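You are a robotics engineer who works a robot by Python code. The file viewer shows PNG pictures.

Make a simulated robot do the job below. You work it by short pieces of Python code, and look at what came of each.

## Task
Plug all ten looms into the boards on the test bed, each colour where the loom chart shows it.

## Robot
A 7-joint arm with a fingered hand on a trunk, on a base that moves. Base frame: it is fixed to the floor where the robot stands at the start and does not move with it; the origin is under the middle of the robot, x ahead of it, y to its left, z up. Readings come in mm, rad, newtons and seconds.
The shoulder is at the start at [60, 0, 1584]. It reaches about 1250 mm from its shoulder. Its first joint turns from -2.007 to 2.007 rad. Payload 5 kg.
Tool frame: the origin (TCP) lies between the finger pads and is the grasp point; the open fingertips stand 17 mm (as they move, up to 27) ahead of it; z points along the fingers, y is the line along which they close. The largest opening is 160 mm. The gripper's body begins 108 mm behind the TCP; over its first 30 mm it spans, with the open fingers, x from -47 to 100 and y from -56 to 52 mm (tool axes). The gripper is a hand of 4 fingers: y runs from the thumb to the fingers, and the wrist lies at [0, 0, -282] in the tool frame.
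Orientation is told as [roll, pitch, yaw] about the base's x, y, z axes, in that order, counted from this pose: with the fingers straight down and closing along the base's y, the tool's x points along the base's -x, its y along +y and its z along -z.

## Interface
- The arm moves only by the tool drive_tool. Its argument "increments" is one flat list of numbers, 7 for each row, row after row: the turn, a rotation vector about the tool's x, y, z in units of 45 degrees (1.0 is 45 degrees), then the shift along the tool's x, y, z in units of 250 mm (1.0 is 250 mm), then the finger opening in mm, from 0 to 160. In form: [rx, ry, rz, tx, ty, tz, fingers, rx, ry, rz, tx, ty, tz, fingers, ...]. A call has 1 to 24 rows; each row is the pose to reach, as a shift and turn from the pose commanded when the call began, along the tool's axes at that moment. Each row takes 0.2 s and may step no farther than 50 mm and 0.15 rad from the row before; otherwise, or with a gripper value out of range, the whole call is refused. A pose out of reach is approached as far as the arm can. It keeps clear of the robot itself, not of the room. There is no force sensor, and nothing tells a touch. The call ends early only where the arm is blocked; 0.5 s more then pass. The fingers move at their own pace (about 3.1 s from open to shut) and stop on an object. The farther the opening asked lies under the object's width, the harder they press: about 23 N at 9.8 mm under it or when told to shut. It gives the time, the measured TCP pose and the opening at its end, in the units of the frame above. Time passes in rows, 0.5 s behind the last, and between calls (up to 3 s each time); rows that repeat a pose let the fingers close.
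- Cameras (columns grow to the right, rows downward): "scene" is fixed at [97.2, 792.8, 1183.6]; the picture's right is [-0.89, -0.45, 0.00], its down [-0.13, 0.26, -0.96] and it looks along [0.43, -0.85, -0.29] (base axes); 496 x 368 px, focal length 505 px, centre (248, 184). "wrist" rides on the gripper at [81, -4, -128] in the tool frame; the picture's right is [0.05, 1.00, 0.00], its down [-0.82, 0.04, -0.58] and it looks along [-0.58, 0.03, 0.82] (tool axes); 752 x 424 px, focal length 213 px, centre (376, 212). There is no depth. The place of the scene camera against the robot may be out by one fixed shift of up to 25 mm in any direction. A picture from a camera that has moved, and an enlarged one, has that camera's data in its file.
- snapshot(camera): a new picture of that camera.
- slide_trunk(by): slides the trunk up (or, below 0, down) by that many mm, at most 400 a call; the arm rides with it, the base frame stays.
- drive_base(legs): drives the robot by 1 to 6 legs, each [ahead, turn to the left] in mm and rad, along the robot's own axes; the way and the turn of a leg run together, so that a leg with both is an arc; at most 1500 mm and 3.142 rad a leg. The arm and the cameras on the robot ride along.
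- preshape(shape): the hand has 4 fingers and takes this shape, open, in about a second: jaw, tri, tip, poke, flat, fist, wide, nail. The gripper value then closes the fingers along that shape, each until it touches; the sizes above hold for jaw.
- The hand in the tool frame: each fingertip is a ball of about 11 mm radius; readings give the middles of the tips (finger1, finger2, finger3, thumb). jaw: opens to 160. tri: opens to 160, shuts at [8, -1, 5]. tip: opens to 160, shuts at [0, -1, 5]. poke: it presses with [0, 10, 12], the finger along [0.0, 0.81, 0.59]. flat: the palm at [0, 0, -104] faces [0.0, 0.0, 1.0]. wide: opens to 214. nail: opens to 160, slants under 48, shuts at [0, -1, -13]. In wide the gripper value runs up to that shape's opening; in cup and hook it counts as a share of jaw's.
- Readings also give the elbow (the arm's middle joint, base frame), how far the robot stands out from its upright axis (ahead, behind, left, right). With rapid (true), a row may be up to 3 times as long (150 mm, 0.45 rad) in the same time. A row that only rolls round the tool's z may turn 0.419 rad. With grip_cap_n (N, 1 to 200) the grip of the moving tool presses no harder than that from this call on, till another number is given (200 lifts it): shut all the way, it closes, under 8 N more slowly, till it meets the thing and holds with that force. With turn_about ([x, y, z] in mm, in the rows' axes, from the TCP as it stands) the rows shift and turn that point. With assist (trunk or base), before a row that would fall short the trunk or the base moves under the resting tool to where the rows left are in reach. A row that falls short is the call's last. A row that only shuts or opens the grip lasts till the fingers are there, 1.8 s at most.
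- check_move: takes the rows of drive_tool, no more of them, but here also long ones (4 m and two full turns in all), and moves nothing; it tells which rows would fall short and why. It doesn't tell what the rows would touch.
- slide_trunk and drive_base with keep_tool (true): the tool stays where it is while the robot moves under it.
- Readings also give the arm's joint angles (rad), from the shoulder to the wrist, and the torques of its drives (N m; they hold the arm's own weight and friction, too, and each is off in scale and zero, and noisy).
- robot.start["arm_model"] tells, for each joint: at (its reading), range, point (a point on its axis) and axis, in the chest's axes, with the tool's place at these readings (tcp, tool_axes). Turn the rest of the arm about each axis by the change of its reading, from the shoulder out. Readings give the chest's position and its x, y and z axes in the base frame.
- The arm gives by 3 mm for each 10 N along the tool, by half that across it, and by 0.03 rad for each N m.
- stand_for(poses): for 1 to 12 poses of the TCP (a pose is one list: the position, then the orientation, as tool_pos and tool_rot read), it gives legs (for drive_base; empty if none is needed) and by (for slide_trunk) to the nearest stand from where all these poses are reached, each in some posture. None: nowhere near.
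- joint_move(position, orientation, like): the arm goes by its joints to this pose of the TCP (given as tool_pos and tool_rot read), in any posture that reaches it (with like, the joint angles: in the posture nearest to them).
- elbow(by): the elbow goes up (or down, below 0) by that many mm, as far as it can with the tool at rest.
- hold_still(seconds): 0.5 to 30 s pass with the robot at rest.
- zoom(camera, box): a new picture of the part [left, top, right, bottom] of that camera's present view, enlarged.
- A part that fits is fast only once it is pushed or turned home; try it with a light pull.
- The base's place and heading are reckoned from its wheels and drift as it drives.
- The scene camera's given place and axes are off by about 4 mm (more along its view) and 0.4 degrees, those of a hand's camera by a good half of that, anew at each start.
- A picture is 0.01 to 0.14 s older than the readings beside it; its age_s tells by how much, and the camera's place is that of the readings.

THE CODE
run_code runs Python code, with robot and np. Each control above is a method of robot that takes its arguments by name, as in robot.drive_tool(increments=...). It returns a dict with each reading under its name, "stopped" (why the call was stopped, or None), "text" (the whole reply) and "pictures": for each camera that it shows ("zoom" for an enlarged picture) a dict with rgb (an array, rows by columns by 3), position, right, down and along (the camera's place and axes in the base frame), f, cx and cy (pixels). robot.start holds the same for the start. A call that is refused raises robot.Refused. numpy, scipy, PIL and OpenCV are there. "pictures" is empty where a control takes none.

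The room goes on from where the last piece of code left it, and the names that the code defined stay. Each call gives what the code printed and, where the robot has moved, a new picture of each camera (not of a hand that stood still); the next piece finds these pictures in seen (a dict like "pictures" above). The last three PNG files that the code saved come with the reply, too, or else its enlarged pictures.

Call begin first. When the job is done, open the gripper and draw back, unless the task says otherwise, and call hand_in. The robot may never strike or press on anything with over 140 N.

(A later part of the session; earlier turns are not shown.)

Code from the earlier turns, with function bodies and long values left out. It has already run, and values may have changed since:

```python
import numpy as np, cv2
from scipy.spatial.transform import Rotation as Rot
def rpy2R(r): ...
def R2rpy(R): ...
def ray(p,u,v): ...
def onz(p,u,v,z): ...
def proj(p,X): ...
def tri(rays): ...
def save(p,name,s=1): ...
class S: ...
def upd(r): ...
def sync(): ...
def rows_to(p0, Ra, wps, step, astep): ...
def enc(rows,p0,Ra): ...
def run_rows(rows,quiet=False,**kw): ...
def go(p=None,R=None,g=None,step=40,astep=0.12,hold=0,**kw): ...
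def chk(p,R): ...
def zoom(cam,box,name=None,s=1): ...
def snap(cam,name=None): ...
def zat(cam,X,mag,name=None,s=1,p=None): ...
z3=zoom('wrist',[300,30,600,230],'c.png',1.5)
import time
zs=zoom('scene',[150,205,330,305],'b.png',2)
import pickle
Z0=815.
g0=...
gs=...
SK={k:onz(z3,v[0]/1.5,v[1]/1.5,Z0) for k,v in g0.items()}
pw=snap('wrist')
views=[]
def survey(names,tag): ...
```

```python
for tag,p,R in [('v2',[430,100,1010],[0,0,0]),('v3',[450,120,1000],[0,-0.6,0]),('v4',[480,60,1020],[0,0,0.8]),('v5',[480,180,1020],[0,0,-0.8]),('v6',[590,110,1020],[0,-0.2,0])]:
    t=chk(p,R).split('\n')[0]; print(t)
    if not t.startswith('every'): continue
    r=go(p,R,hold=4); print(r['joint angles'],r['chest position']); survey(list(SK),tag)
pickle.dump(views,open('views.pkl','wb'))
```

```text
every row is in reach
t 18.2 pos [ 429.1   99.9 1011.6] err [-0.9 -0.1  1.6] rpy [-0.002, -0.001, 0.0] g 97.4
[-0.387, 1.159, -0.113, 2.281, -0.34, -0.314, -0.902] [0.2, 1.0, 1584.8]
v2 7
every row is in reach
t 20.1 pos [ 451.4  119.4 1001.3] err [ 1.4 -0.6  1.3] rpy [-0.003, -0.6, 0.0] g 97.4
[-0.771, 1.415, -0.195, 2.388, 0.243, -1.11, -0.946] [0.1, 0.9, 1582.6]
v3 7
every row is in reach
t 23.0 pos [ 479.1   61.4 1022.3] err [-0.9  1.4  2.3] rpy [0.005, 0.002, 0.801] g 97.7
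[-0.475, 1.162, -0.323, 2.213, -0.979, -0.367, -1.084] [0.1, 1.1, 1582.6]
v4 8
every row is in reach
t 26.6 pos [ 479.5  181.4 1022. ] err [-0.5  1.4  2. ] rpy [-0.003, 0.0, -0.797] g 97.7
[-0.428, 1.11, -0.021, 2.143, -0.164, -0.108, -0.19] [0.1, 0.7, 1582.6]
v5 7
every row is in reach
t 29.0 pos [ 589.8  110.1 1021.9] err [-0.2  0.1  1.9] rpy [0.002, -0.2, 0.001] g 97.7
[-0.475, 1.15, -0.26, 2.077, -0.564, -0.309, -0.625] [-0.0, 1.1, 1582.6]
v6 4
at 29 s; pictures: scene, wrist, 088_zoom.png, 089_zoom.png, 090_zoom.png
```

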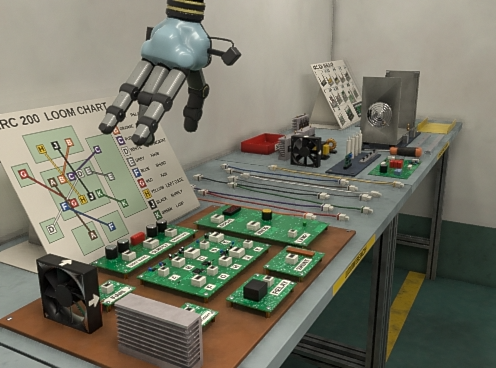

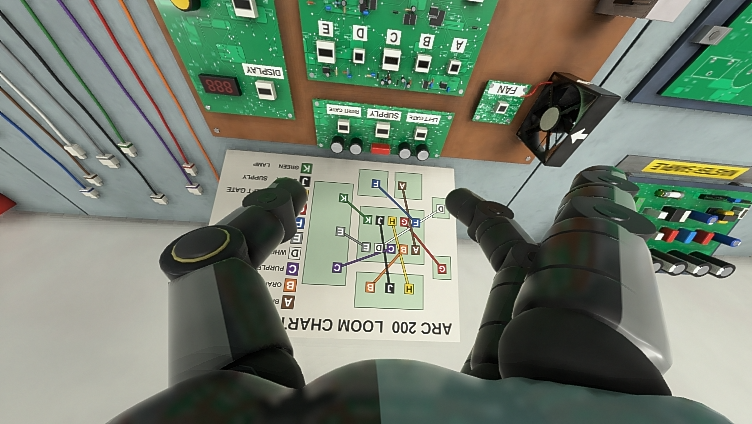

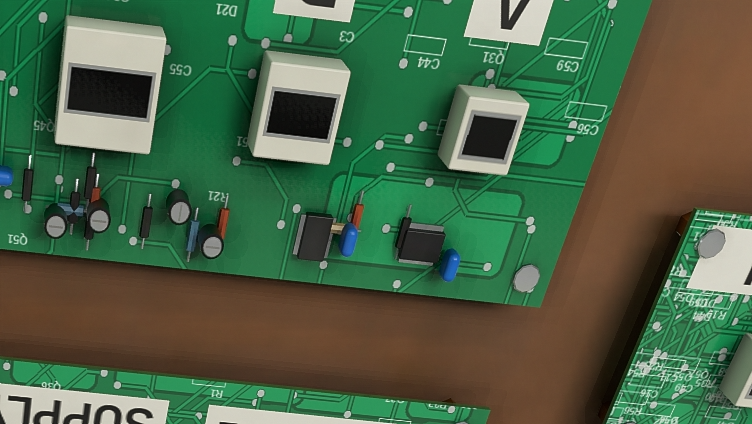

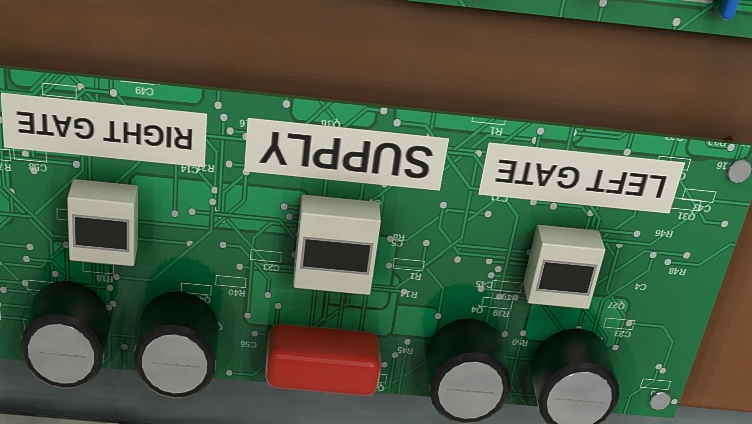

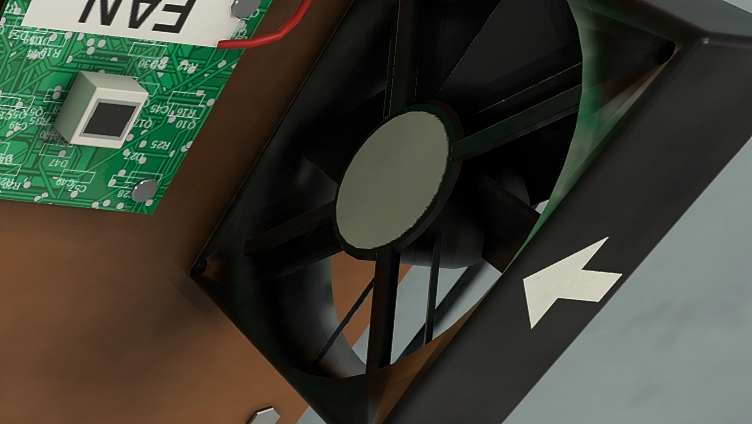

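```python
open('/workdir/runs/start0/h3.py','w').write('''
def ortho(p,c,z,half,res,yaw=0.0):
    # picture with base x up and base y to the left; half=(hx,hy)
    hx,hy=(half,half) if np.isscalar(half) else half
    nx=int(2*hx/res);ny=int(2*hy/res)
    a=hx-(np.arange(nx)+.5)*res;b=hy-(np.arange(ny)+.5)*res
    A,B=np.meshgrid(a,b,indexing='ij');cs,sn=np.cos(yaw),np.sin(yaw)
    X=np.stack([c[0]+cs*A-sn*B,c[1]+sn*A+cs*B,np.full_like(A,z)],-1)
    uv=proj(p,X)-0.5
    return cv2.remap(np.ascontiguousarray(p['rgb']),uv[...,0].astype(np.float32),uv[...,1].astype(np.float32),cv2.INTER_LINEAR),X
def mouth(p,c,z,half=17,res=0.08):
    im,X=ortho(p,c,z,half,res)
    g=im.astype(float); mx=g.max(-1); mn=g.min(-1)
    white=np.percentile(mn,97)
    m=((mx<0.47*white)&(mx-mn<18)).astype(np.uint8)
    m=cv2.morphologyEx(m,cv2.MORPH_OPEN,np.ones((7,7),np.uint8))
    n,lab,st,ce=cv2.connectedComponentsWithStats(m)
    best=None
    for i in range(1,n):
        ar=st[i,4]*res*res
        if not 45<ar<220: continue
        k=(lab==i).astype(np.uint8)
        ring=(cv2.dilate(k,np.ones((33,33),np.uint8))>0)&(cv2.dilate(k,np.ones((25,25),np.uint8))==0)
        if np.mean(mn[ring]>0.6*white)<0.75: continue
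        P=X[lab==i]; cc=P.mean(0); d=np.linalg.norm(cc[:2]-np.array(c[:2]))
        rect=cv2.minAreaRect(P[:,:2].astype(np.float32))
        if ar/(rect[1][0]*rect[1][1])<0.85: continue
        ang=(rect[2]+45)%90-45
        ca,sa=np.cos(np.radians(ang)),np.sin(np.radians(ang))
        sx=np.sqrt(12*np.var(P[:,0]*ca+P[:,1]*sa));sy=np.sqrt(12*np.var(-P[:,0]*sa+P[:,1]*ca))
        if best is None or d<best[0]: best=(d,cc,sx,sy,ang)
    return best,im
''')
exec(open('/workdir/runs/start0/h3.py').read())
obs=[]
for vi,v in enumerate(views):
    for p,ins in v['tiles']:
        for k in ins:
            b,im=mouth(p,SK[k],819.5)
            if b is None: print(v['tag'],k,'none'); continue
            obs.append((vi,k,p,proj(p,b[1]),b))
for k in SK:
    o=[x for x in obs if x[1]==k]
    X,res=tri([ray(x[2],*x[3]) for x in o])
    print(k,len(o),X,np.array(res),'size',np.median([x[4][2:] for x in o],0))
```

```text
v2 DISPLAY none
v2 FAN none
v4 SHUNT none
v4 RELAY none
v4 THERMO none
v5 LAMP none
K 5 [476.71  47.03 813.5 ] [0.63 1.74 2.12 0.72 0.82] size [ 6.93  9.05 -2.49]
J 5 [478.4   87.36 813.54] [0.72 1.76 2.17 0.71 0.82] size [ 7.11 16.36 -2.39]
H 5 [480.09 127.68 813.54] [0.81 1.79 2.24 0.71 0.82] size [ 7.12 12.76 -2.42]
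G 5 [481.78 167.97 813.52] [0.91 1.83 2.32 0.73 0.81] size [ 6.91  9.06 -2.56]
F 5 [483.47 208.24 813.59] [1.   1.87 2.37 0.76 0.81] size [ 7.11 12.71 -2.49]
E 6 [545.02  44.38 813.79] [0.9  1.79 1.8  0.29 0.72 1.17] size [ 7.09 16.36 -2.45]
D 6 [546.73  84.71 813.86] [0.98 1.85 1.87 0.29 0.75 1.24] size [ 6.88  9.01 -2.55]
C 6 [548.42 125.01 813.94] [1.06 1.9  1.93 0.32 0.78 1.3 ] size [ 7.09 16.34 -2.41]
B 6 [550.09 165.28 813.97] [1.15 1.96 2.02 0.35 0.83 1.36] size [ 7.08 12.7  -2.41]
A 6 [551.79 205.54 813.97] [1.23 2.   2.1  0.41 0.88 1.39] size [ 6.87  8.99 -2.39]
LAMP 3 [421.94 -35.3  817.78] [0.65 0.52 0.65] size [ 6.96  9.07 -2.49]
KNOB 5 [507.4  -40.21 813.44] [0.49 1.6  1.88 0.72 0.77] size [ 7.11 16.36 -2.41]
DISPLAY 5 [592.87 -43.61 813.35] [1.06 1.16 0.28 0.88 0.61] size [ 7.09 16.39 -2.49]
SHUNT 2 [381.39  70.79 815.49] [0.86 0.86] size [ 7.13 12.76 -2.31]
RELAY 2 [385.17 160.98 814.78] [0.97 0.97] size [ 6.94  9.06 -2.37]
THERMO 4 [445.98 295.71 812.55] [0.98 1.8  2.53 1.  ] size [ 6.91  8.98 -2.4 ]
RGATE 6 [637.69  60.59 813.89] [0.96 1.64 1.61 0.36 0.66 1.02] size [ 7.08 12.77 -2.45]
SUPPLY 6 [640.21 121.09 813.94] [1.08 1.71 1.76 0.37 0.77 1.13] size [ 7.1  16.33 -2.45]
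LGATE 6 [642.7  181.51 813.97] [1.18 1.81 1.88 0.43 0.89 1.25] size [ 7.11 12.72 -2.36]
FAN 5 [596.63 289.76 813.69] [1.77 1.69 0.55 1.27 1.09] size [ 6.89  9.   -2.39]
at 29 s; pictures: none, as the robot has not moved
```

```python
from scipy.optimize import least_squares
def camR(p): return np.stack([p['right'],p['down'],p['along']],1)
for v in views:
    p=v['full']; print(v['tag'], v['R'].T@(p['position']-v['pos']), Rot.from_matrix(v['R'].T@camR(p)).as_rotvec().round(4).tolist())
names=list(SK)
def unpack(x):
    return x[:3],x[3:6],x[6],x[7:7+60].reshape(20,3),x[67:].reshape(-1,6)
def fun(x,sp=0.5,sr=0.002):
    dr,dt,fs,P,V=unpack(x); out=[]
    for vi,k,p,uv,b in obs:
        Rc=camR(p); Rv=Rot.from_rotvec(V[vi,3:]).as_matrix(); tp=views[vi]['pos']
        pos=tp+Rv@(p['position']+Rc@dt-tp)+V[vi,:3]; R=Rv@Rc@Rot.from_rotvec(dr).as_matrix()
        d=R.T@(P[names.index(k)]-pos)
        out+=list((np.array([p['cx'],p['cy']])+p['f']*(1+fs)*d[:2]/d[2]-uv)/0.4)
    out+=list(dr/0.004)+list(dt/2.5)+[fs/0.0001]+list((V[:,:3]/sp).ravel())+list((V[:,3:]/sr).ravel())
    return np.array(out)
x0=np.concatenate([np.zeros(7),np.array([SK[k] for k in names]).ravel(),np.zeros(6*len(views))])
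sol=least_squares(fun,x0,x_scale='jac')
dr,dt,fs,P,V=unpack(sol.x)
print('rms px',0.4*np.sqrt(np.mean(sol.fun[:2*len(obs)]**2)),'dr',dr*1000,'dt',dt,fs)
print(V[:,:3],V[:,3:]*1000)
for k,q in zip(names,P): print(k,q)
cov=np.linalg.inv(sol.jac.T@sol.jac); print(np.sqrt(np.diag(cov))[:10]*np.r_[1000,1000,1000,1,1,1,1,1,1,1])
```

```text
v1 [  79.27   -4.06 -127.97] [-0.4912, -0.4646, 1.4694]
v2 [  80.57   -5.46 -127.67] [-0.492, -0.4638, 1.4673]
v3 [  83.34   -2.88 -128.25] [-0.4918, -0.4634, 1.4663]
v4 [  81.53   -5.03 -126.46] [-0.4935, -0.4655, 1.4677]
v5 [  80.78   -4.07 -126.39] [-0.4889, -0.4665, 1.466]
v6 [  80.9    -3.54 -128.44] [-0.4928, -0.4671, 1.4673]
rms px 0.04673291943189441 dr [ 1.19  4.31 -2.43] dt [-1.42 -2.48  2.8 ] -4.161304169523852e-06
[[-0.25  0.55  0.29]
 [-0.91  0.79  0.45]
 [ 0.17 -1.01  0.09]
 [ 0.35  0.34 -0.31]
 [ 0.37 -0.14  0.22]
 [ 0.28 -0.54 -0.73]] [[ 0.35  0.51  1.69]
 [ 0.76  0.21 -0.13]
 [-0.    0.16 -0.48]
 [-1.09 -0.67  0.69]
 [ 0.26 -1.68 -1.77]
 [-0.56 -0.13  1.07]]
K [476.56  46.81 810.35]
J [478.1   87.06 810.35]
H [479.64 127.32 810.3 ]
G [481.17 167.58 810.24]
F [482.71 207.84 810.27]
E [544.97  44.2  810.36]
D [546.52  84.46 810.38]
C [548.05 124.71 810.42]
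B [549.57 164.96 810.39]
A [551.12 205.22 810.33]
LAMP [421.98 -36.77 810.29]
KNOB [507.5  -40.02 810.35]
DISPLAY [593.01 -43.28 810.59]
SHUNT [380.72  70.61 810.25]
RELAY [384.18 161.2  810.18]
THERMO [444.72 294.95 810.17]
RGATE [637.29  60.84 810.54]
SUPPLY [639.63 121.21 810.49]
LGATE [641.95 181.59 810.42]
FAN [595.67 289.16 810.28]
[1.68 1.94 2.07 0.66 0.74 1.03 0.   0.61 0.66 1.26]
at 29 s; pictures: none, as the robot has not moved
```

```python
Tc=np.mean([v['R'].T@(v['full']['position']-v['pos']) for v in views],0)
Rc0=Rot.from_matrix([v['R'].T@camR(v['full']) for v in views]).mean().as_matrix()
def src(v,mode):
    if mode=='cam': return v['full']['position'],camR(v['full'])
    if mode=='tool': return v['pos']+v['R']@Tc,v['R']@Rc0
    if mode=='cmd': return v['cp']+v['cR']@Tc,v['cR']@Rc0
def fun2(x,mode,sp,sr):
    dr,dt,fs,P,V=unpack(x); out=[]
    C=[]
    for vi,v in enumerate(views):
        pos,Rc=src(v,mode); Rv=Rot.from_rotvec(V[vi,3:]).as_matrix()
        C.append((pos+Rc@dt+V[vi,:3],Rv@Rc@Rot.from_rotvec(dr).as_matrix()))
    for vi,k,p,uv,b in obs:
        pos,R=C[vi]; d=R.T@(P[names.index(k)]-pos)
        out+=list((np.array([p['cx'],p['cy']])+p['f']*(1+fs)*d[:2]/d[2]-uv)/0.1)
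    out+=list(dr/0.004)+list(dt/2.5)+[fs/0.0001]+list((V[:,:3]/sp).ravel())+list((V[:,3:]/sr).ravel())
    return np.array(out)
for mode in ['cam','tool','cmd']:
    s=least_squares(fun2,sol.x,args=(mode,0.5,0.002),x_scale='jac'); dr,dt,fs,P,V=unpack(s.x)
    print(mode,'cost',s.cost,'dr',dr*1000,'dt',dt,'Vp',np.sqrt((V[:,:3]**2).mean()),'Vr',1000*np.sqrt((V[:,3:]**2).mean()),P[0],np.linalg.norm(P[4]-P[0])/4)
    print(np.c_[V[:,:3],V[:,3:]*1000])
for v in views:
    print([ (t[0]['position']-v['full']['position']).tolist() for t in v['tiles'][:2]], v['r']['robot x, y, heading'],v['r']['chest axes'])
print(views[0]['full']['right'].tolist())
```

```text
cam cost 22.252386288374144 dr [ 1.55  4.14 -1.37] dt [-1.4  -2.35  3.25] Vp 0.5363681857493741 Vr 0.8495078364380276 [476.6   47.1  810.59] 40.21214488532276
[[-0.27  0.38  0.33  0.39  0.42  1.71]
 [-0.93  0.98  0.48  0.47 -0.1  -0.28]
 [ 0.18 -0.9   0.04 -0.06  0.08 -0.77]
 [ 0.3   0.44 -0.3  -0.75 -0.89  0.69]
 [ 0.38 -0.08  0.22  0.45 -1.37 -1.76]
 [ 0.34 -0.82 -0.77 -0.12  0.71  1.13]]
tool cost 18.883840133019902 dr [ 0.25  2.84 -1.56] dt [-1.04  0.41  1.26] Vp 0.525603001088704 Vr 0.8171825917509794 [476.91  47.6  816.81] 39.89014678651618
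[[ 0.53  0.47  0.92  0.86  0.93 -0.26]
 [-0.65 -0.05  0.73  1.21  0.3  -0.06]
 [ 0.16  0.32 -0.03 -0.87  0.91  1.19]
 [ 0.26 -0.21 -1.1  -0.47 -0.85  0.19]
 [-0.01 -0.33 -0.91 -0.52 -0.1  -1.37]
 [-0.3  -0.2   0.39 -0.58 -1.38  0.64]]
cmd cost 21.861174040785702 dr [-1.79  4.9  -2.79] dt [-1.84 -2.14  2.97] Vp 0.499384544291961 Vr 1.2600552859562222 [477.68  46.93 811.53] 39.9982660100831
[[ 0.08  0.1  -0.23 -0.64 -0.27 -0.74]
 [-1.01 -0.32  0.52 -0.28 -0.93 -0.54]
 [ 0.46 -0.2  -0.64 -1.41  0.63 -1.22]
 [ 0.12  0.79 -0.38  1.03  2.42  0.72]
 [ 0.44  0.21 -0.25 -0.35  1.81  1.15]
 [-0.1  -0.58  0.97  2.26 -1.81  1.37]]
[[0.0, 0.0, 0.0], [0.0, 0.0, 0.0]] [0.2, 0.7, -0.003] [[1.0, 0.0001, -0.0002], [-0.0001, 1.0, -0.0005], [0.0002, 0.0005, 1.0]]
[[0.0, 0.0, 0.0], [0.0, 0.0, 0.0]] [0.2, 0.7, -0.003] [[1.0, 0.0, -0.0001], [0.0, 1.0, -0.0001], [0.0001, 0.0001, 1.0]]
[[0.0, 0.0, 0.0], [0.0, 0.0, 0.0]] [0.2, 0.7, -0.003] [[1.0, 0.0001, -0.0001], [-0.0001, 1.0, -0.0003], [0.0001, 0.0003, 1.0]]
[[0.0, 0.0, 0.0], [0.0, 0.0, 0.0]] [0.2, 0.7, -0.003] [[1.0, -0.0001, -0.0001], [0.0001, 1.0, -0.0004], [0.0001, 0.0004, 1.0]]
[[0.0, 0.0, 0.0], [0.0, 0.0, 0.0]] [0.2, 0.7, -0.003] [[1.0, 0.0, -0.0001], [0.0, 1.0, -0.0001], [0.0001, 0.0001, 1.0]]
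[[0.0, 0.0, 0.0], [0.0, 0.0, 0.0]] [0.2, 0.7, -0.003] [[1.0, 0.0, 0.0], [0.0, 1.0, -0.0004], [0.0, 0.0004, 1.0]]
[-0.0499, 0.9988, -0.0002]
at 29 s; pictures: none, as the robot has not moved
```

```python
s=least_squares(fun2,sol.x,args=('cmd',0.5,0.002),x_scale='jac'); dr,dt,fs,P,V=unpack(s.x)
SK0=dict(SK); SK={k:q.copy() for k,q in zip(names,P)}
r=go([470,-100,1020],[0,0,0]); r=go([480,-270,930],[0,0,0],hold=3)
pw=snap('wrist')
a=zat('wrist',[425,-215,785],6,'a.png',1.5,p=pw)
b=zat('wrist',[425,-290,785],6,'b.png',1.5,p=pw)
```

```text
t 31.4 pos [ 473.  -101.  1022.3] err [ 3.  -1.   2.3] rpy [0.003, 0.001, 0.001] g 97.7
t 33.8 pos [ 479.2 -270.8  930.7] err [-0.8 -0.8  0.7] rpy [0.003, 0.001, 0.001] g 97.8
at 34 s; pictures: scene, wrist, a.png, b.png
```

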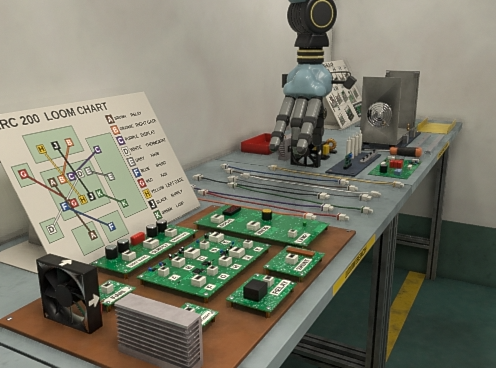

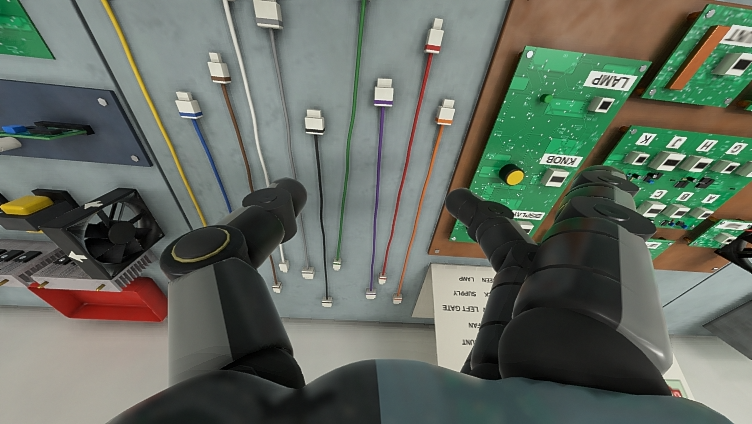

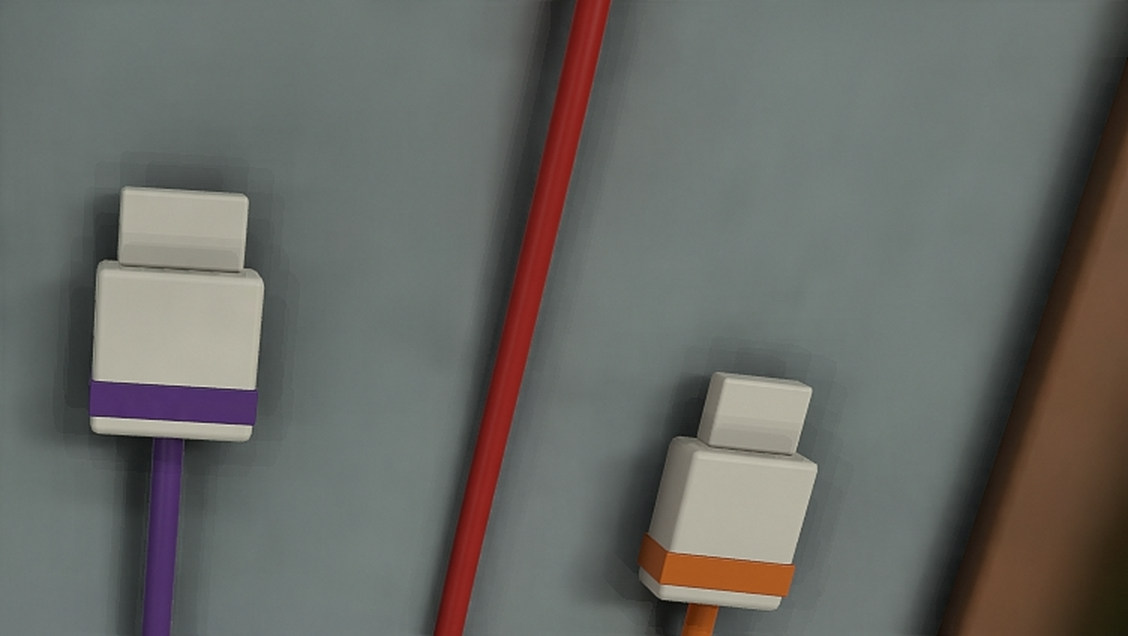

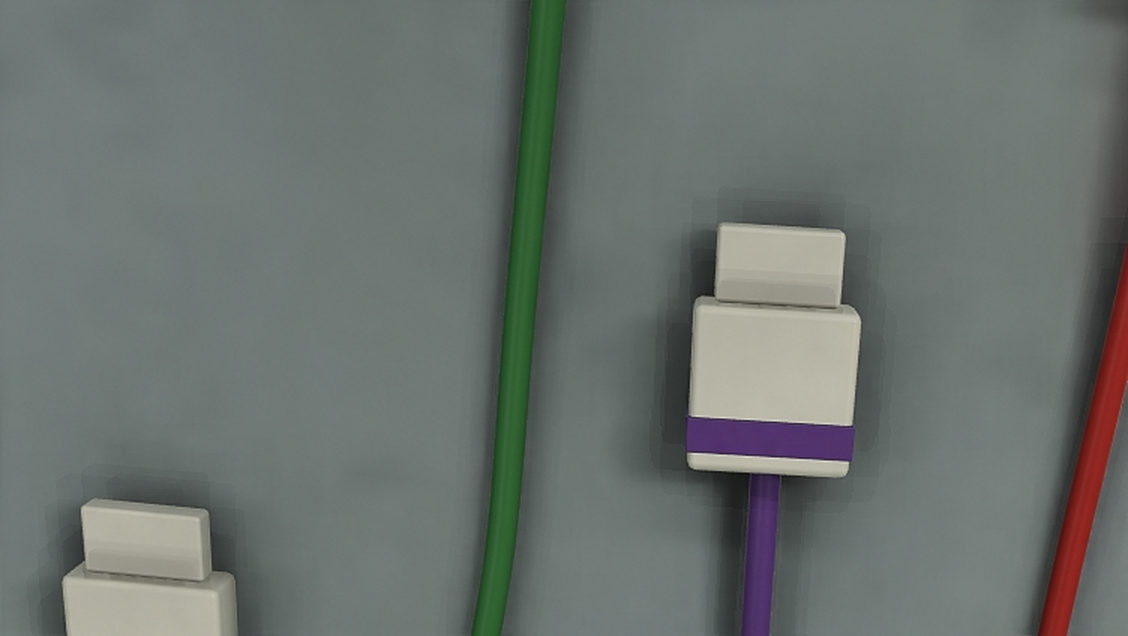

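```python
def fixcam(p):
    q=dict(p); Rc=camR(p); R=Rc@Rot.from_rotvec(CAM_DR).as_matrix()
    q['position']=p['position']+Rc@CAM_DT; q['right'],q['down'],q['along']=R.T
    return q
CAM_DR=np.array([0.6,4.0,-1.8])/1000; CAM_DT=np.array([-1.4,-1.6,2.6])
A1=fixcam(a); PW1=fixcam(pw)
full1=fixcam(zoom('wrist',[150,0,530,214]))
r=go([400,-330,930],[0,0,0],hold=3)
pw=snap('wrist'); PW2=fixcam(pw)
a2=zat('wrist',[425,-235,785],6,'a.png',1.5,p=pw); A2=fixcam(a2)
im,X=ortho(PW2,[540,-340],778,(260,220),0.5)
save(im,'b.png')
sz=zat('scene',[415,-235,790],6,'c.png',2.2)
```

```text
t 35.2 pos [ 399.  -329.3  930.7] err [-1.   0.7  0.7] rpy [0.003, 0.001, 0.001] g 97.8
at 35 s; pictures: scene, wrist, a.png, b.png, c.png
```

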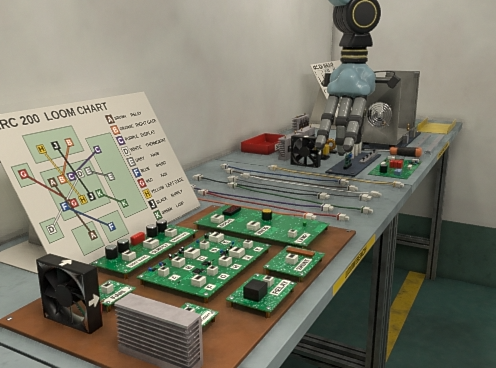

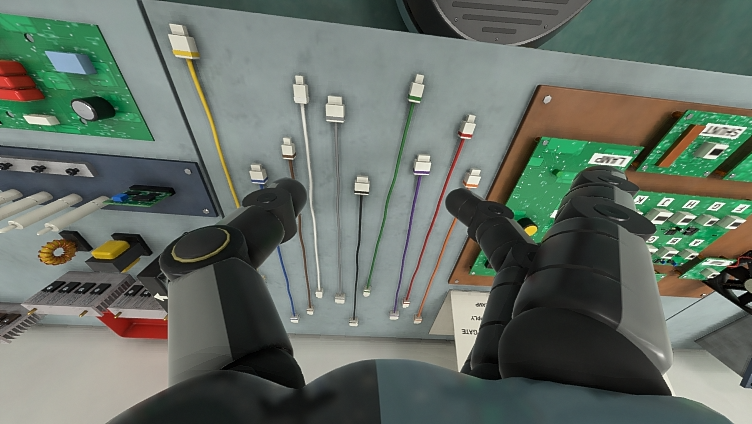

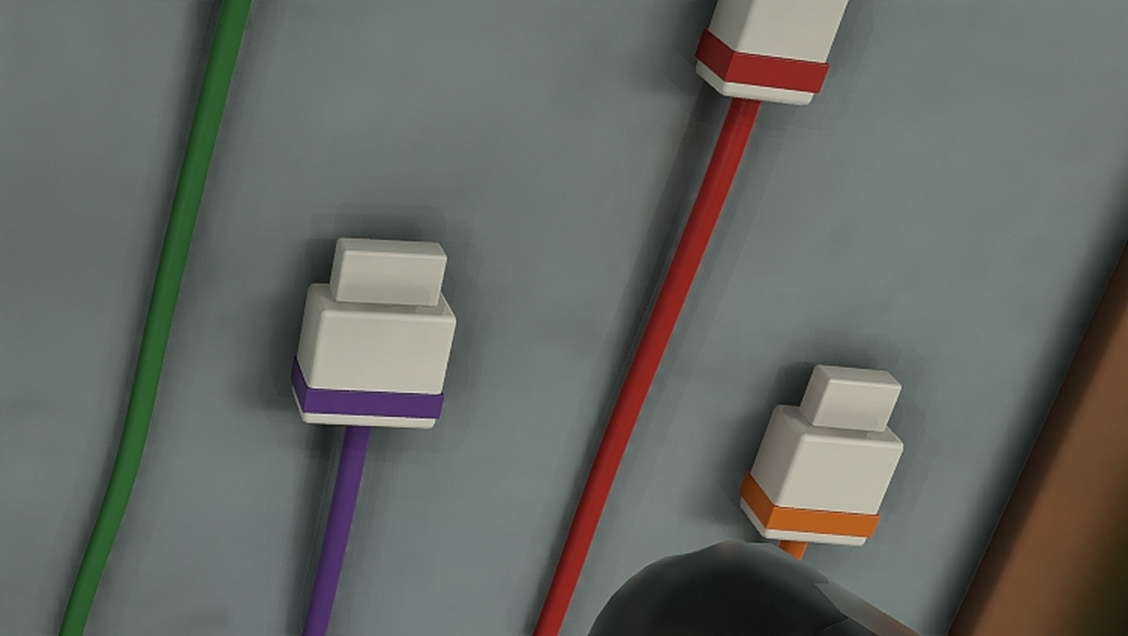

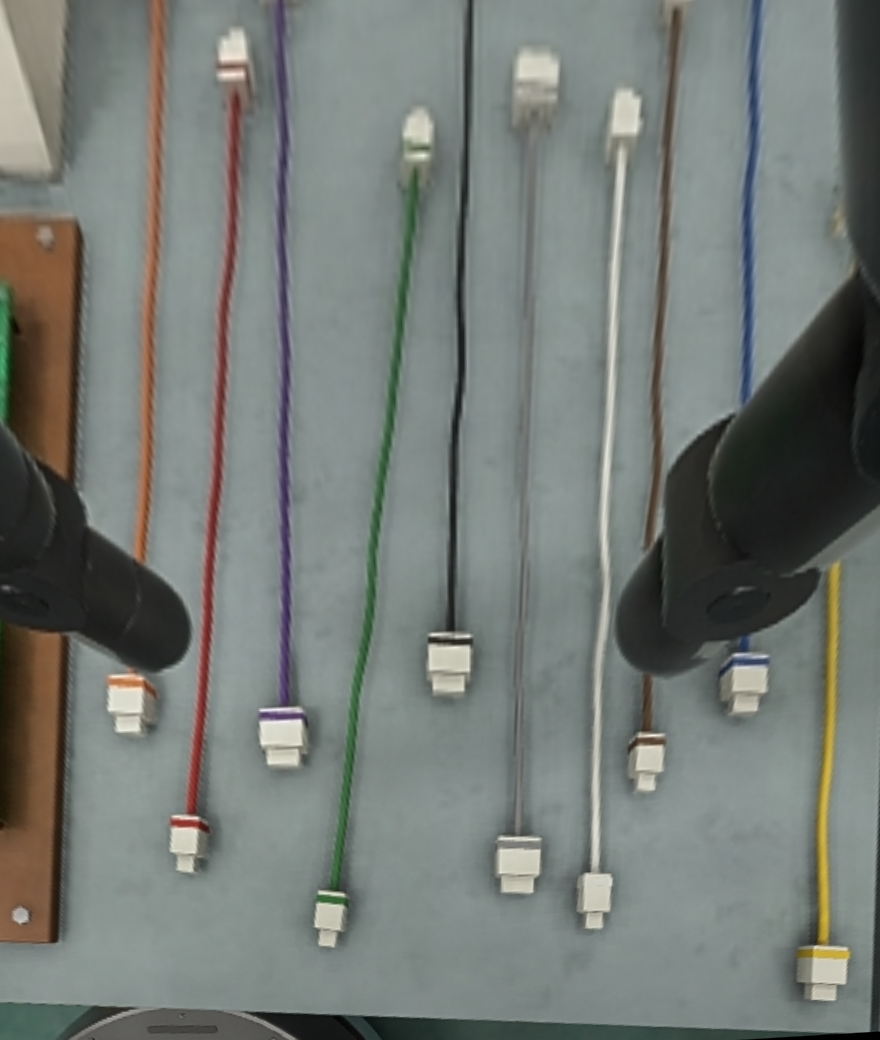

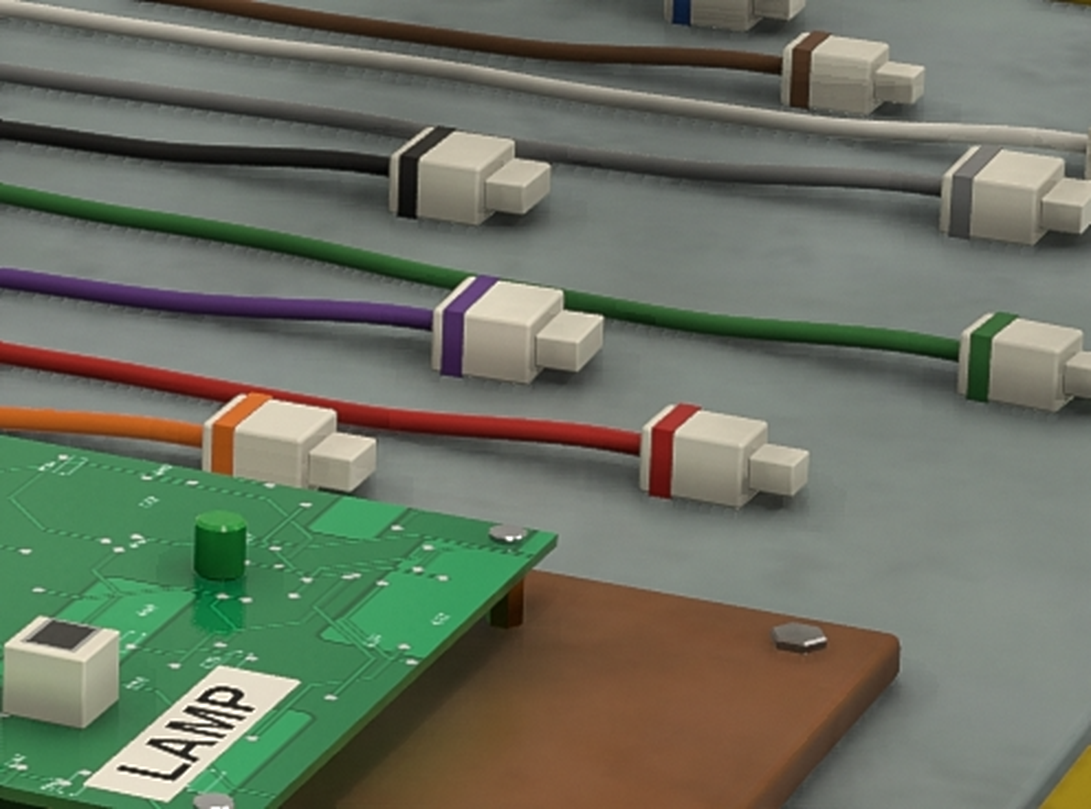

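```python
for u1,u2 in [((91,380),(308,387)),((258,390),(443,394)),((257,426),(442,419)),((90,416),(305,412)),((121,190),(343,251)),((248,196),(447,257))]:
    print(tri([ray(A1,u1[0]/1.5,u1[1]/1.5),ray(A2,u2[0]/1.5,u2[1]/1.5)]))
open('/workdir/runs/start0/h4.py','w').write('''
from scipy.optimize import least_squares
from scipy.ndimage import map_coordinates, gaussian_filter
# plug frame: origin at the middle of the shoulder (body front), z along the nose, y along the width, x thickness
def plug_boxes(d):
    w,t,L,wn,tn,Ln,b0,b1,be=d
    return [(np.array([-t/2,-w/2,-L]),np.array([t/2,w/2,0])),(np.array([-tn/2,-wn/2,0]),np.array([tn/2,wn/2,Ln])),
            (np.array([-t/2-be,-w/2-be,-L+b0]),np.array([t/2+be,w/2+be,-L+b1]))]
def box_edges():
    E=[]
    for ax in range(3):
        o=[i for i in range(3) if i!=ax]
        for s0 in (0,1):
            for s1 in (0,1): E.append((ax,o[0],s0,o[1],s1))
    return E
BE=box_edges()
def hit_box(o,P,lo,hi,eps=0.35):
    D=P-o; L=np.linalg.norm(D,axis=1); D=D/L[:,None]; D[np.abs(D)<1e-9]=1e-9
    t0=(lo+0.05-o)/D;t1=(hi-0.05-o)/D
    tn=np.minimum(t0,t1).max(1);tf=np.maximum(t0,t1).min(1)
    return (tn<tf)&(tn<L-eps)&(tf>0)
def hit_caps(o,P,a,b,r):
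    # does the segment o-P pass within r of segment a-b
    ts=np.linspace(0,1,max(2,int(np.linalg.norm(b-a)/2)+1)); out=np.zeros(len(P),bool)
    D=P-o;L=np.linalg.norm(D,axis=1);D=D/L[:,None]
    for t in ts:
        c=a+(b-a)*t-o; s=np.clip(D@c,0,L); out|=np.linalg.norm(D*s[:,None]-c,axis=1)<r
    return out
def edge_samples(boxes,o,sp=0.8,rnd=(0.7,0.5,0.0)):
    # o: camera in the object frame. gives list of (box,edge,t,silhouette)
    out=[]
    for bi,(lo,hi) in enumerate(boxes):
        B=np.stack([lo,hi])
        for ei,(ax,a0,s0,a1,s1) in enumerate(BE):
            v0=(o[a0]-B[s0,a0])*(2*s0-1)>0; v1=(o[a1]-B[s1,a1])*(2*s1-1)>0
            if not(v0 or v1): continue
            if bi==1 and ((a0==2 and s0==0) or (a1==2 and s1==0)): continue
            sil=v0!=v1
            if bi==2 and ax!=2: sil=True
            ln=hi[ax]-lo[ax]; m=1.2 if ln>5.5 else 0.8
            for t in np.linspace(m/ln,1-m/ln,max(2,int((ln-2*m)/sp))): out.append((bi,ei,t,sil))
    return out
def edge_pts(boxes,smp,o,rnd=(0.7,0.5,0.0)):
    P=np.zeros((len(smp),3));T=np.zeros((len(smp),3))
    for i,(bi,ei,t,sil) in enumerate(smp):
        lo,hi=boxes[bi];ax,a0,s0,a1,s1=BE[ei]
        q=np.zeros(3);q[ax]=lo[ax]+t*(hi[ax]-lo[ax]);q[a0]=(hi if s0 else lo)[a0];q[a1]=(hi if s1 else lo)[a1]
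        r=rnd[bi]
        if r>0:
            sg0,sg1=2*s0-1,2*s1-1
            q[a0]-=sg0*r;q[a1]-=sg1*r
            if sil:
                n0,n1=abs(o[a1]-q[a1]),abs(o[a0]-q[a0]);nn=np.hypot(n0,n1);n0/=nn;n1/=nn
            else: n0=n1=0.7071
            q[a0]+=sg0*r*n0;q[a1]+=sg1*r*n1
        P[i]=q;T[i,ax]=1
    return P,T
def prep(p):
    if 'fl' not in p: p['fl']=np.stack([gaussian_filter(p['rgb'][...,c].astype(np.float32),0.8) for c in range(3)],-1)
    return p['fl']
def search(p,uv,n,rng):
    im=prep(p);H,W=im.shape[:2]
    s=np.arange(-rng-1,rng+1.01,0.5)
    U=uv[:,None,:]+n[:,None,:]*s[None,:,None]-0.5
    tn=np.stack([-n[:,1],n[:,0]],1)
    V=0
    for k in (-1.5,0,1.5):
        U2=U+k*tn[:,None,:]
        V=V+np.stack([map_coordinates(im[...,c],[U2[...,1],U2[...,0]],order=1,mode='nearest') for c in range(3)],-1)/3
    G=np.linalg.norm(V[:,2:]-V[:,:-2],axis=-1);s=s[1:-1]
    Gc=np.minimum(G,25)+0.05*G
    pk=np.zeros_like(G,bool);pk[:,1:-1]=(G[:,1:-1]>=G[:,2:])&(G[:,1:-1]>=G[:,:-2])
    sc=Gc*pk*np.exp(-0.5*(s/(0.7*rng))**2)
    i=sc.argmax(1);i=np.clip(i,1,len(s)-2);r=np.arange(len(i))
    a,b,c=G[r,i-1],G[r,i],G[r,i+1];den=a-2*b+c;den[np.abs(den)<1e-6]=-1e-6
    off=s[i]+0.5*np.clip(0.5*(a-c)/den,-1,1)
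    ok=(sc[r,i]>0)&(b>4)&(uv[:,0]>3)&(uv[:,0]<W-3)&(uv[:,1]>3)&(uv[:,1]<H-3)
    return off,np.minimum(b,25)/25*ok
def fit_plug(pics,pos,R,d,free=(),rngs=(2.0,1.2,0.7,0.4,0.3),occ=(),prior=(30,1.0),flat=None,inner=0.25):
    pos=np.array(pos,float);R=np.array(R);d=np.array(d,float);pos0=pos.copy();Rp=R.copy()
    for rg in rngs:
        data=[];boxes=plug_boxes(d)
        for p in pics:
            o=R.T@(p['position']-pos);smp=edge_samples(boxes,o);P,T=edge_pts(boxes,smp,o)
            vis=np.ones(len(P),bool)
            for bi,(lo,hi) in enumerate(boxes):
                own=np.array([s[0]==bi for s in smp]); vis&=own|~hit_box(o,P,lo,hi,0.6)
            lo,hi=boxes[2]; vis&=~(np.array([s[0]==0 for s in smp])&(P[:,2]>lo[2]-0.3)&(P[:,2]<hi[2]+0.3))
            vis&=~hit_caps(o,P,np.array([0,0,-d[2]]),np.array([0,0,-d[2]-14]),2.8)
            Pw=pos+P@R.T
            for a,b,r in occ: vis&=~hit_caps(p['position'],Pw,a,b,r)
            smp=[s for s,v in zip(smp,vis) if v];Pw=Pw[vis];T=T[vis]
            if not len(smp): continue
            uv=proj(p,Pw);t=proj(p,Pw+T@R.T*0.1)-uv;tl=np.linalg.norm(t,axis=1);t/=tl[:,None];n=np.stack([-t[:,1],t[:,0]],1)
            sc=p['f']/((pos-p['position'])@p['along'])
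            off,wt=search(p,uv,n,max(2,rg*sc))
            wt=wt*np.array([1 if s[3] else inner for s in smp])*np.minimum(1,tl/(0.05*sc))
            data.append((p,smp,uv+n*off[:,None],n,wt,sc,o))
        def f(x):
            d2=d.copy();d2[list(free)]=x[6:] if len(free) else [];R2=Rot.from_rotvec(x[3:6]).as_matrix()@R;p2=pos+x[:3];out=[]
            for k,(p,smp,tg,n,wt,sc,o) in enumerate(data):
                P=edge_pts(plug_boxes(d2),smp,o)[0] if len(free) else PP[k]
                e=((proj(p,p2+P@R2.T)-tg)*n).sum(1)/sc; c=max(0.08,rg/4)
                out.append(np.sqrt(wt)*np.sign(e)*np.sqrt(np.log1p((e/c)**2))*c/0.15)
            out.append((p2-pos0)/prior[0]);out.append(Rot.from_matrix(R2@Rp.T).as_rotvec()/prior[1])
            if flat is not None: out.append(flat(p2,R2))
            return np.concatenate(out)
        PP=[edge_pts(boxes,s[1],s[6])[0] for s in data]
        s=least_squares(f,np.r_[np.zeros(6),d[list(free)]],x_scale=[1,1,1,.05,.05,.05]+[1]*len(free),max_nfev=15)
        pos=pos+s.x[:3];R=Rot.from_rotvec(s.x[3:6]).as_matrix()@R
        if len(free): d[list(free)]=s.x[6:]
    es=[];ws=[]
    for (p,smp,tg,n,wt,sc,o) in data:
        P=edge_pts(plug_boxes(d),smp,o)[0];es.append(((proj(p,pos+P@R.T)-tg)*n).sum(1)/sc);ws.append(wt*np.array([s[3] for s in smp]))
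    es=np.concatenate(es);ws=np.concatenate(ws)
    q=float((ws*(np.abs(es)<0.15)).sum()/max(1,sum(sum(x[3] for x in s[1]) for s in data)))
    return pos,R,d,q
def draw_plug(p,pos,R,d,s=1.5,im=None,col=(255,0,255)):
    if im is None: im=cv2.resize(np.ascontiguousarray(p['rgb']),None,fx=s,fy=s,interpolation=cv2.INTER_CUBIC)
    boxes=plug_boxes(d);o=R.T@(p['position']-pos);smp=edge_samples(boxes,o);P,T=edge_pts(boxes,smp,o)
    vis=np.ones(len(P),bool)
    for bi,(lo,hi) in enumerate(boxes):
        own=np.array([x[0]==bi for x in smp]); vis&=own|~hit_box(o,P,lo,hi,0.6)
    for u,v in proj(p,pos+P[vis]@R.T)*s-0.5: cv2.circle(im,(int(round(u*8)),int(round(v*8))),8,col,-1,cv2.LINE_AA,3)
    return im
def lying(psi):
    # nose along heading psi, plug x up
    z=np.array([np.cos(psi),np.sin(psi),0]);x=np.array([0,0,1.]);return np.stack([x,np.cross(z,x),z],1)
''')
exec(open('/workdir/runs/start0/h4.py').read())
```

```text
(array([ 433.74, -274.63,  792.23]), [0.18250072882619028, 0.18250072882605975])
(array([ 433.84, -254.07,  791.74]), [0.03750383271309895, 0.037503832713016313])
(array([ 437.66, -253.72,  792.38]), [0.19210702389757153, 0.1921070238975308])
(array([ 437.67, -274.51,  792.5 ]), [0.22384875523181688, 0.22384875523175013])
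(array([ 413.98, -272.18,  788.76]), [0.09124057472100858, 0.0912405747209838])
(array([ 413.72, -257.17,  789.49]), [0.04404566758044686, 0.04404566758058285])
at 35 s; pictures: none, as the robot has not moved
```

```python
d0=[20,14,17,15,6.5,8.5,1.7,5.6,0.2]
t0=time.time()
pos,R,d,q=fit_plug([A1,A2],[422.5,-264.5,785],lying(np.pi),d0,free=range(9),rngs=(1.5,1.0,0.7,0.4,0.3))
print(pos,Rot.from_matrix(R@lying(np.pi).T).as_rotvec(degrees=True),d,q,time.time()-t0)
ims=[]
for p in (A1,A2):
    im=draw_plug(p,pos,R,d,3); u,v=(proj(p,pos+[5,0,0])*3).astype(int); ims.append(im[max(0,v-300):max(0,v-300)+600,max(0,u-250):max(0,u-250)+500])
save(np.hstack(ims),'a.png')
```

```text
[ 421.85 -264.33  785.88] [-0.47 -0.56  0.23] [20.14 11.54 18.01 15.29  5.71  8.    1.93  5.89  0.13] 0.7310406471195053 1.4141039848327637
at 35 s; pictures: a.png
```

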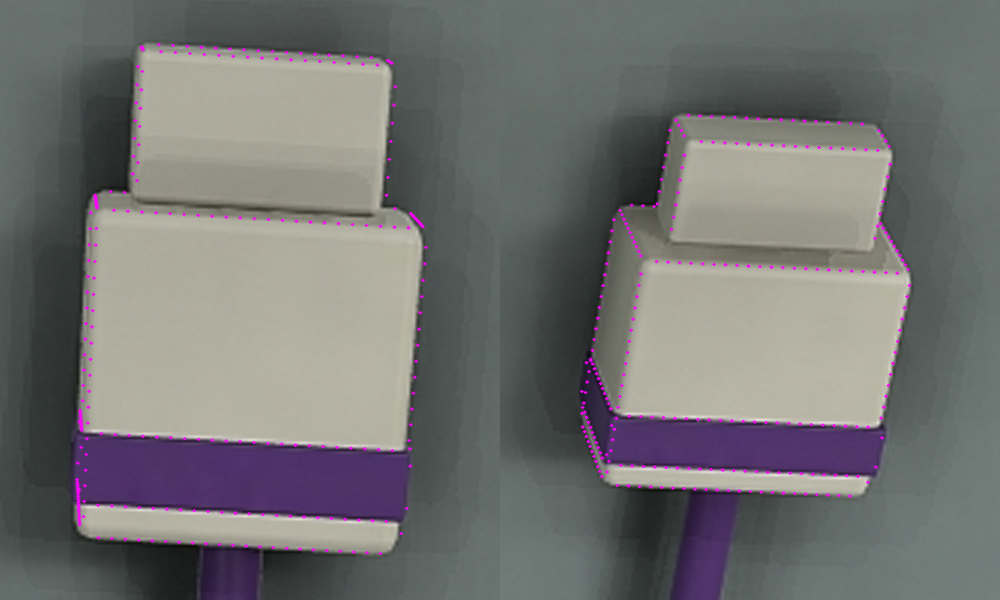

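```python
rc=onz(A1,748/1.5,455/1.5,791); print(rc)
pos,R,d,q=fit_plug([A1,A2],[rc[0],rc[1],786],lying(np.pi-0.03),[16.4,12,18,11.6,5.8,8,2,6,.15],free=range(9),rngs=(1.5,1.0,0.7,0.4,0.3))
print(pos,Rot.from_matrix(R@lying(np.pi).T).as_rotvec(degrees=True),d,q)
pw=snap('wrist'); c=onz(fixcam(pw),469,124,791); print(c)
A3=fixcam(zat('wrist',c,6,p=pw))
pos,R,d,q=fit_plug([A3],[c[0],c[1],786],lying(np.pi-0.03),[12.8,12,18,8,5.8,8,2,6,.15],free=[0,3,4,5,1],rngs=(2.5,1.5,1.0,0.7,0.4,0.3),flat=lambda p,R:np.r_[(p[2]-786)/0.1,R[2,1]/0.01,R[2,2]/0.02])
print(pos,Rot.from_matrix(R@lying(np.pi).T).as_rotvec(degrees=True),d,q)
save(draw_plug(A3,pos,R,d,1.5),'a.png')
# loom end positions
im,X=ortho(PW1,[600,-340],786,(310,220),0.5); save(im,'b.png')
```

```text
[ 437.79 -191.44  791.  ]
[ 437.93 -189.63  785.18] [-0.01 -0.44 -2.22] [16.56 11.7  18.03 11.7   5.78  8.03  1.97  5.98  0.25] 0.7116551002575111
[ 371.71 -219.58  791.  ]
[ 370.83 -217.74  785.99] [-0.04  0.2  -3.55] [12.87 11.65 18.   10.47  0.22  7.69  2.    6.    0.15] 0.8980149107492905
at 35 s; pictures: a.png, b.png
```

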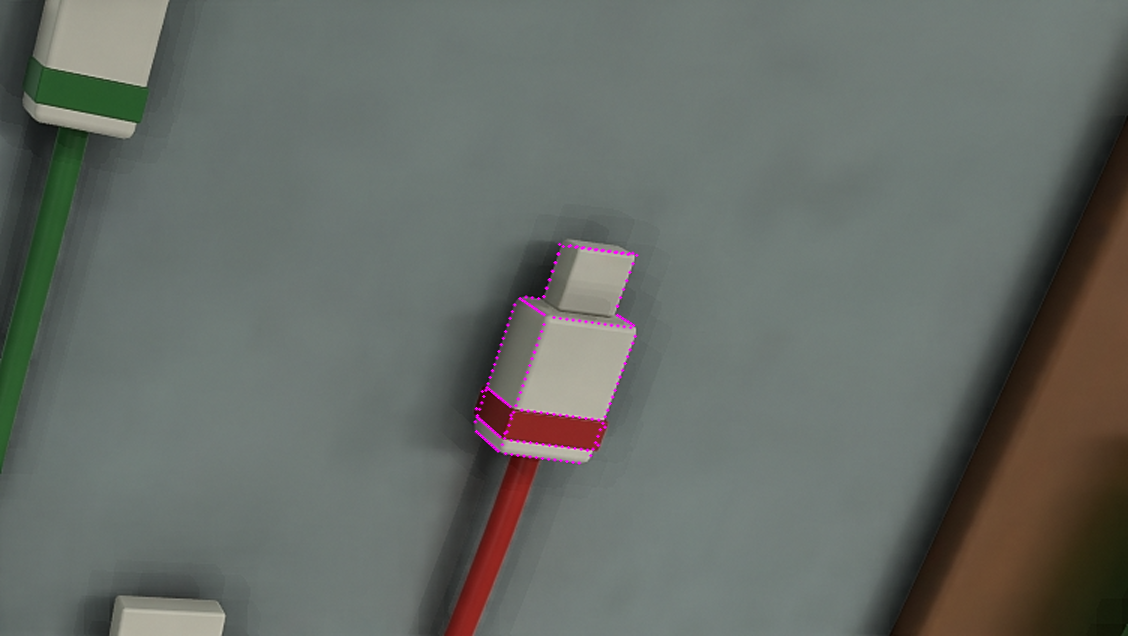

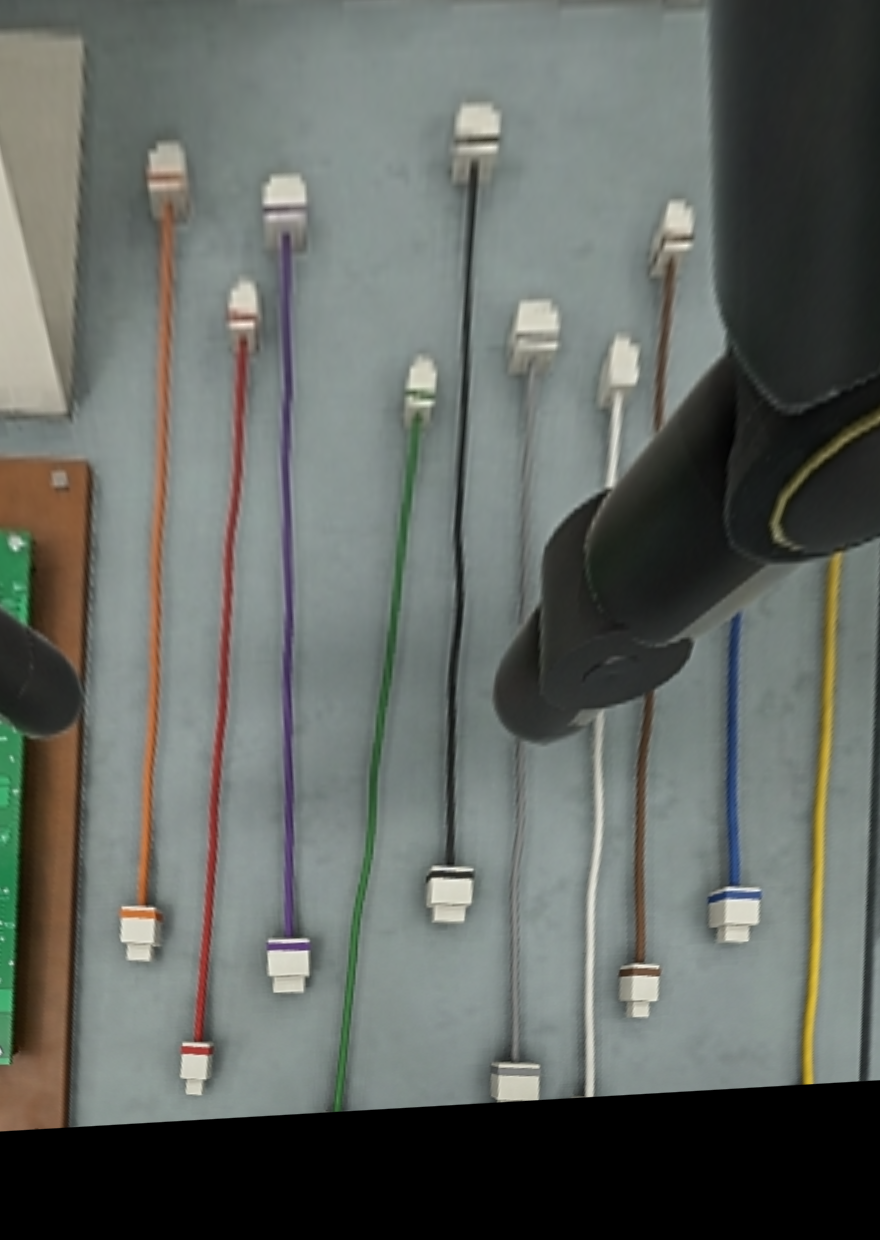

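```python
DIM={'s':[12.9,11.6,18,8.0,5.8,8,2,6,.2],'m':[16.5,11.6,18,11.6,5.8,8,2,6,.2],'l':[20.1,11.6,18,15.2,5.8,8,2,6,.2]}
r=go([400,-250,1000],[0,0,0])
print(chk([400,-50,1050],[0,0,-1.2]))
r=go([400,-50,1050],[0,0,-1.2],g=16,hold=8); print(r['fingertips'],r['grip_width'])
p=zat('scene',S.pos+[0,0,40],3.2); im1=p['rgb']; ptip=p; Stip=(S.pos.copy(),S.R.copy())
r=upd(robot.preshape(shape='nail')); print(r['tool_pos'],r['fingertips'],r['grip_width'])
r=go(g=16,hold=14); print(r['fingertips'],r['grip_width'])
p=zat('scene',S.pos+[0,0,40],3.2); im2=p['rgb']
save(np.vstack([im1,im2]),'a.png',1.6)
zoom('wrist',[300,160,450,245],'b.png',1.3)
```

```text
t 36.7 pos [ 399.7 -250.2 1000.6] err [-0.3 -0.2  0.6] rpy [0.002, 0.001, 0.001] g 97.8
every row is in reach
fingertips at the last pose, as now bent (base frame): [[506.0, 23.0, 1066.0], [456.0, -28.0, 1045.0], [527.0, -33.0, 1066.0], [342.0, -72.0, 1047.0]]
t 40.8 pos [ 399.5  -49.  1049.1] err [-0.5  1.  -0.9] rpy [-0.005, 0.005, -1.2] g 17.7
[[30.5, 123.2, -12.7], [-0.2, 17.7, 6.0], [-29.9, 124.6, -15.1], [0.5, -21.2, 3.7]] 17.7
[399.5, -49.0, 1049.1] [[30.5, 123.2, -12.7], [-0.6, 88.4, 7.7], [-29.9, 124.6, -15.1], [0.6, -90.3, 5.0]] 158.3
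t 47.7 pos [ 398.9  -50.6 1051.1] err [-1.1 -0.6  1.1] rpy [-0.005, 0.005, -1.2] g 15.6
[[30.5, 123.2, -12.7], [-0.3, 17.8, -12.6], [-29.9, 124.6, -15.1], [0.2, -20.6, -13.7]] 15.6
at 48 s; pictures: scene, wrist, a.png, b.png
```

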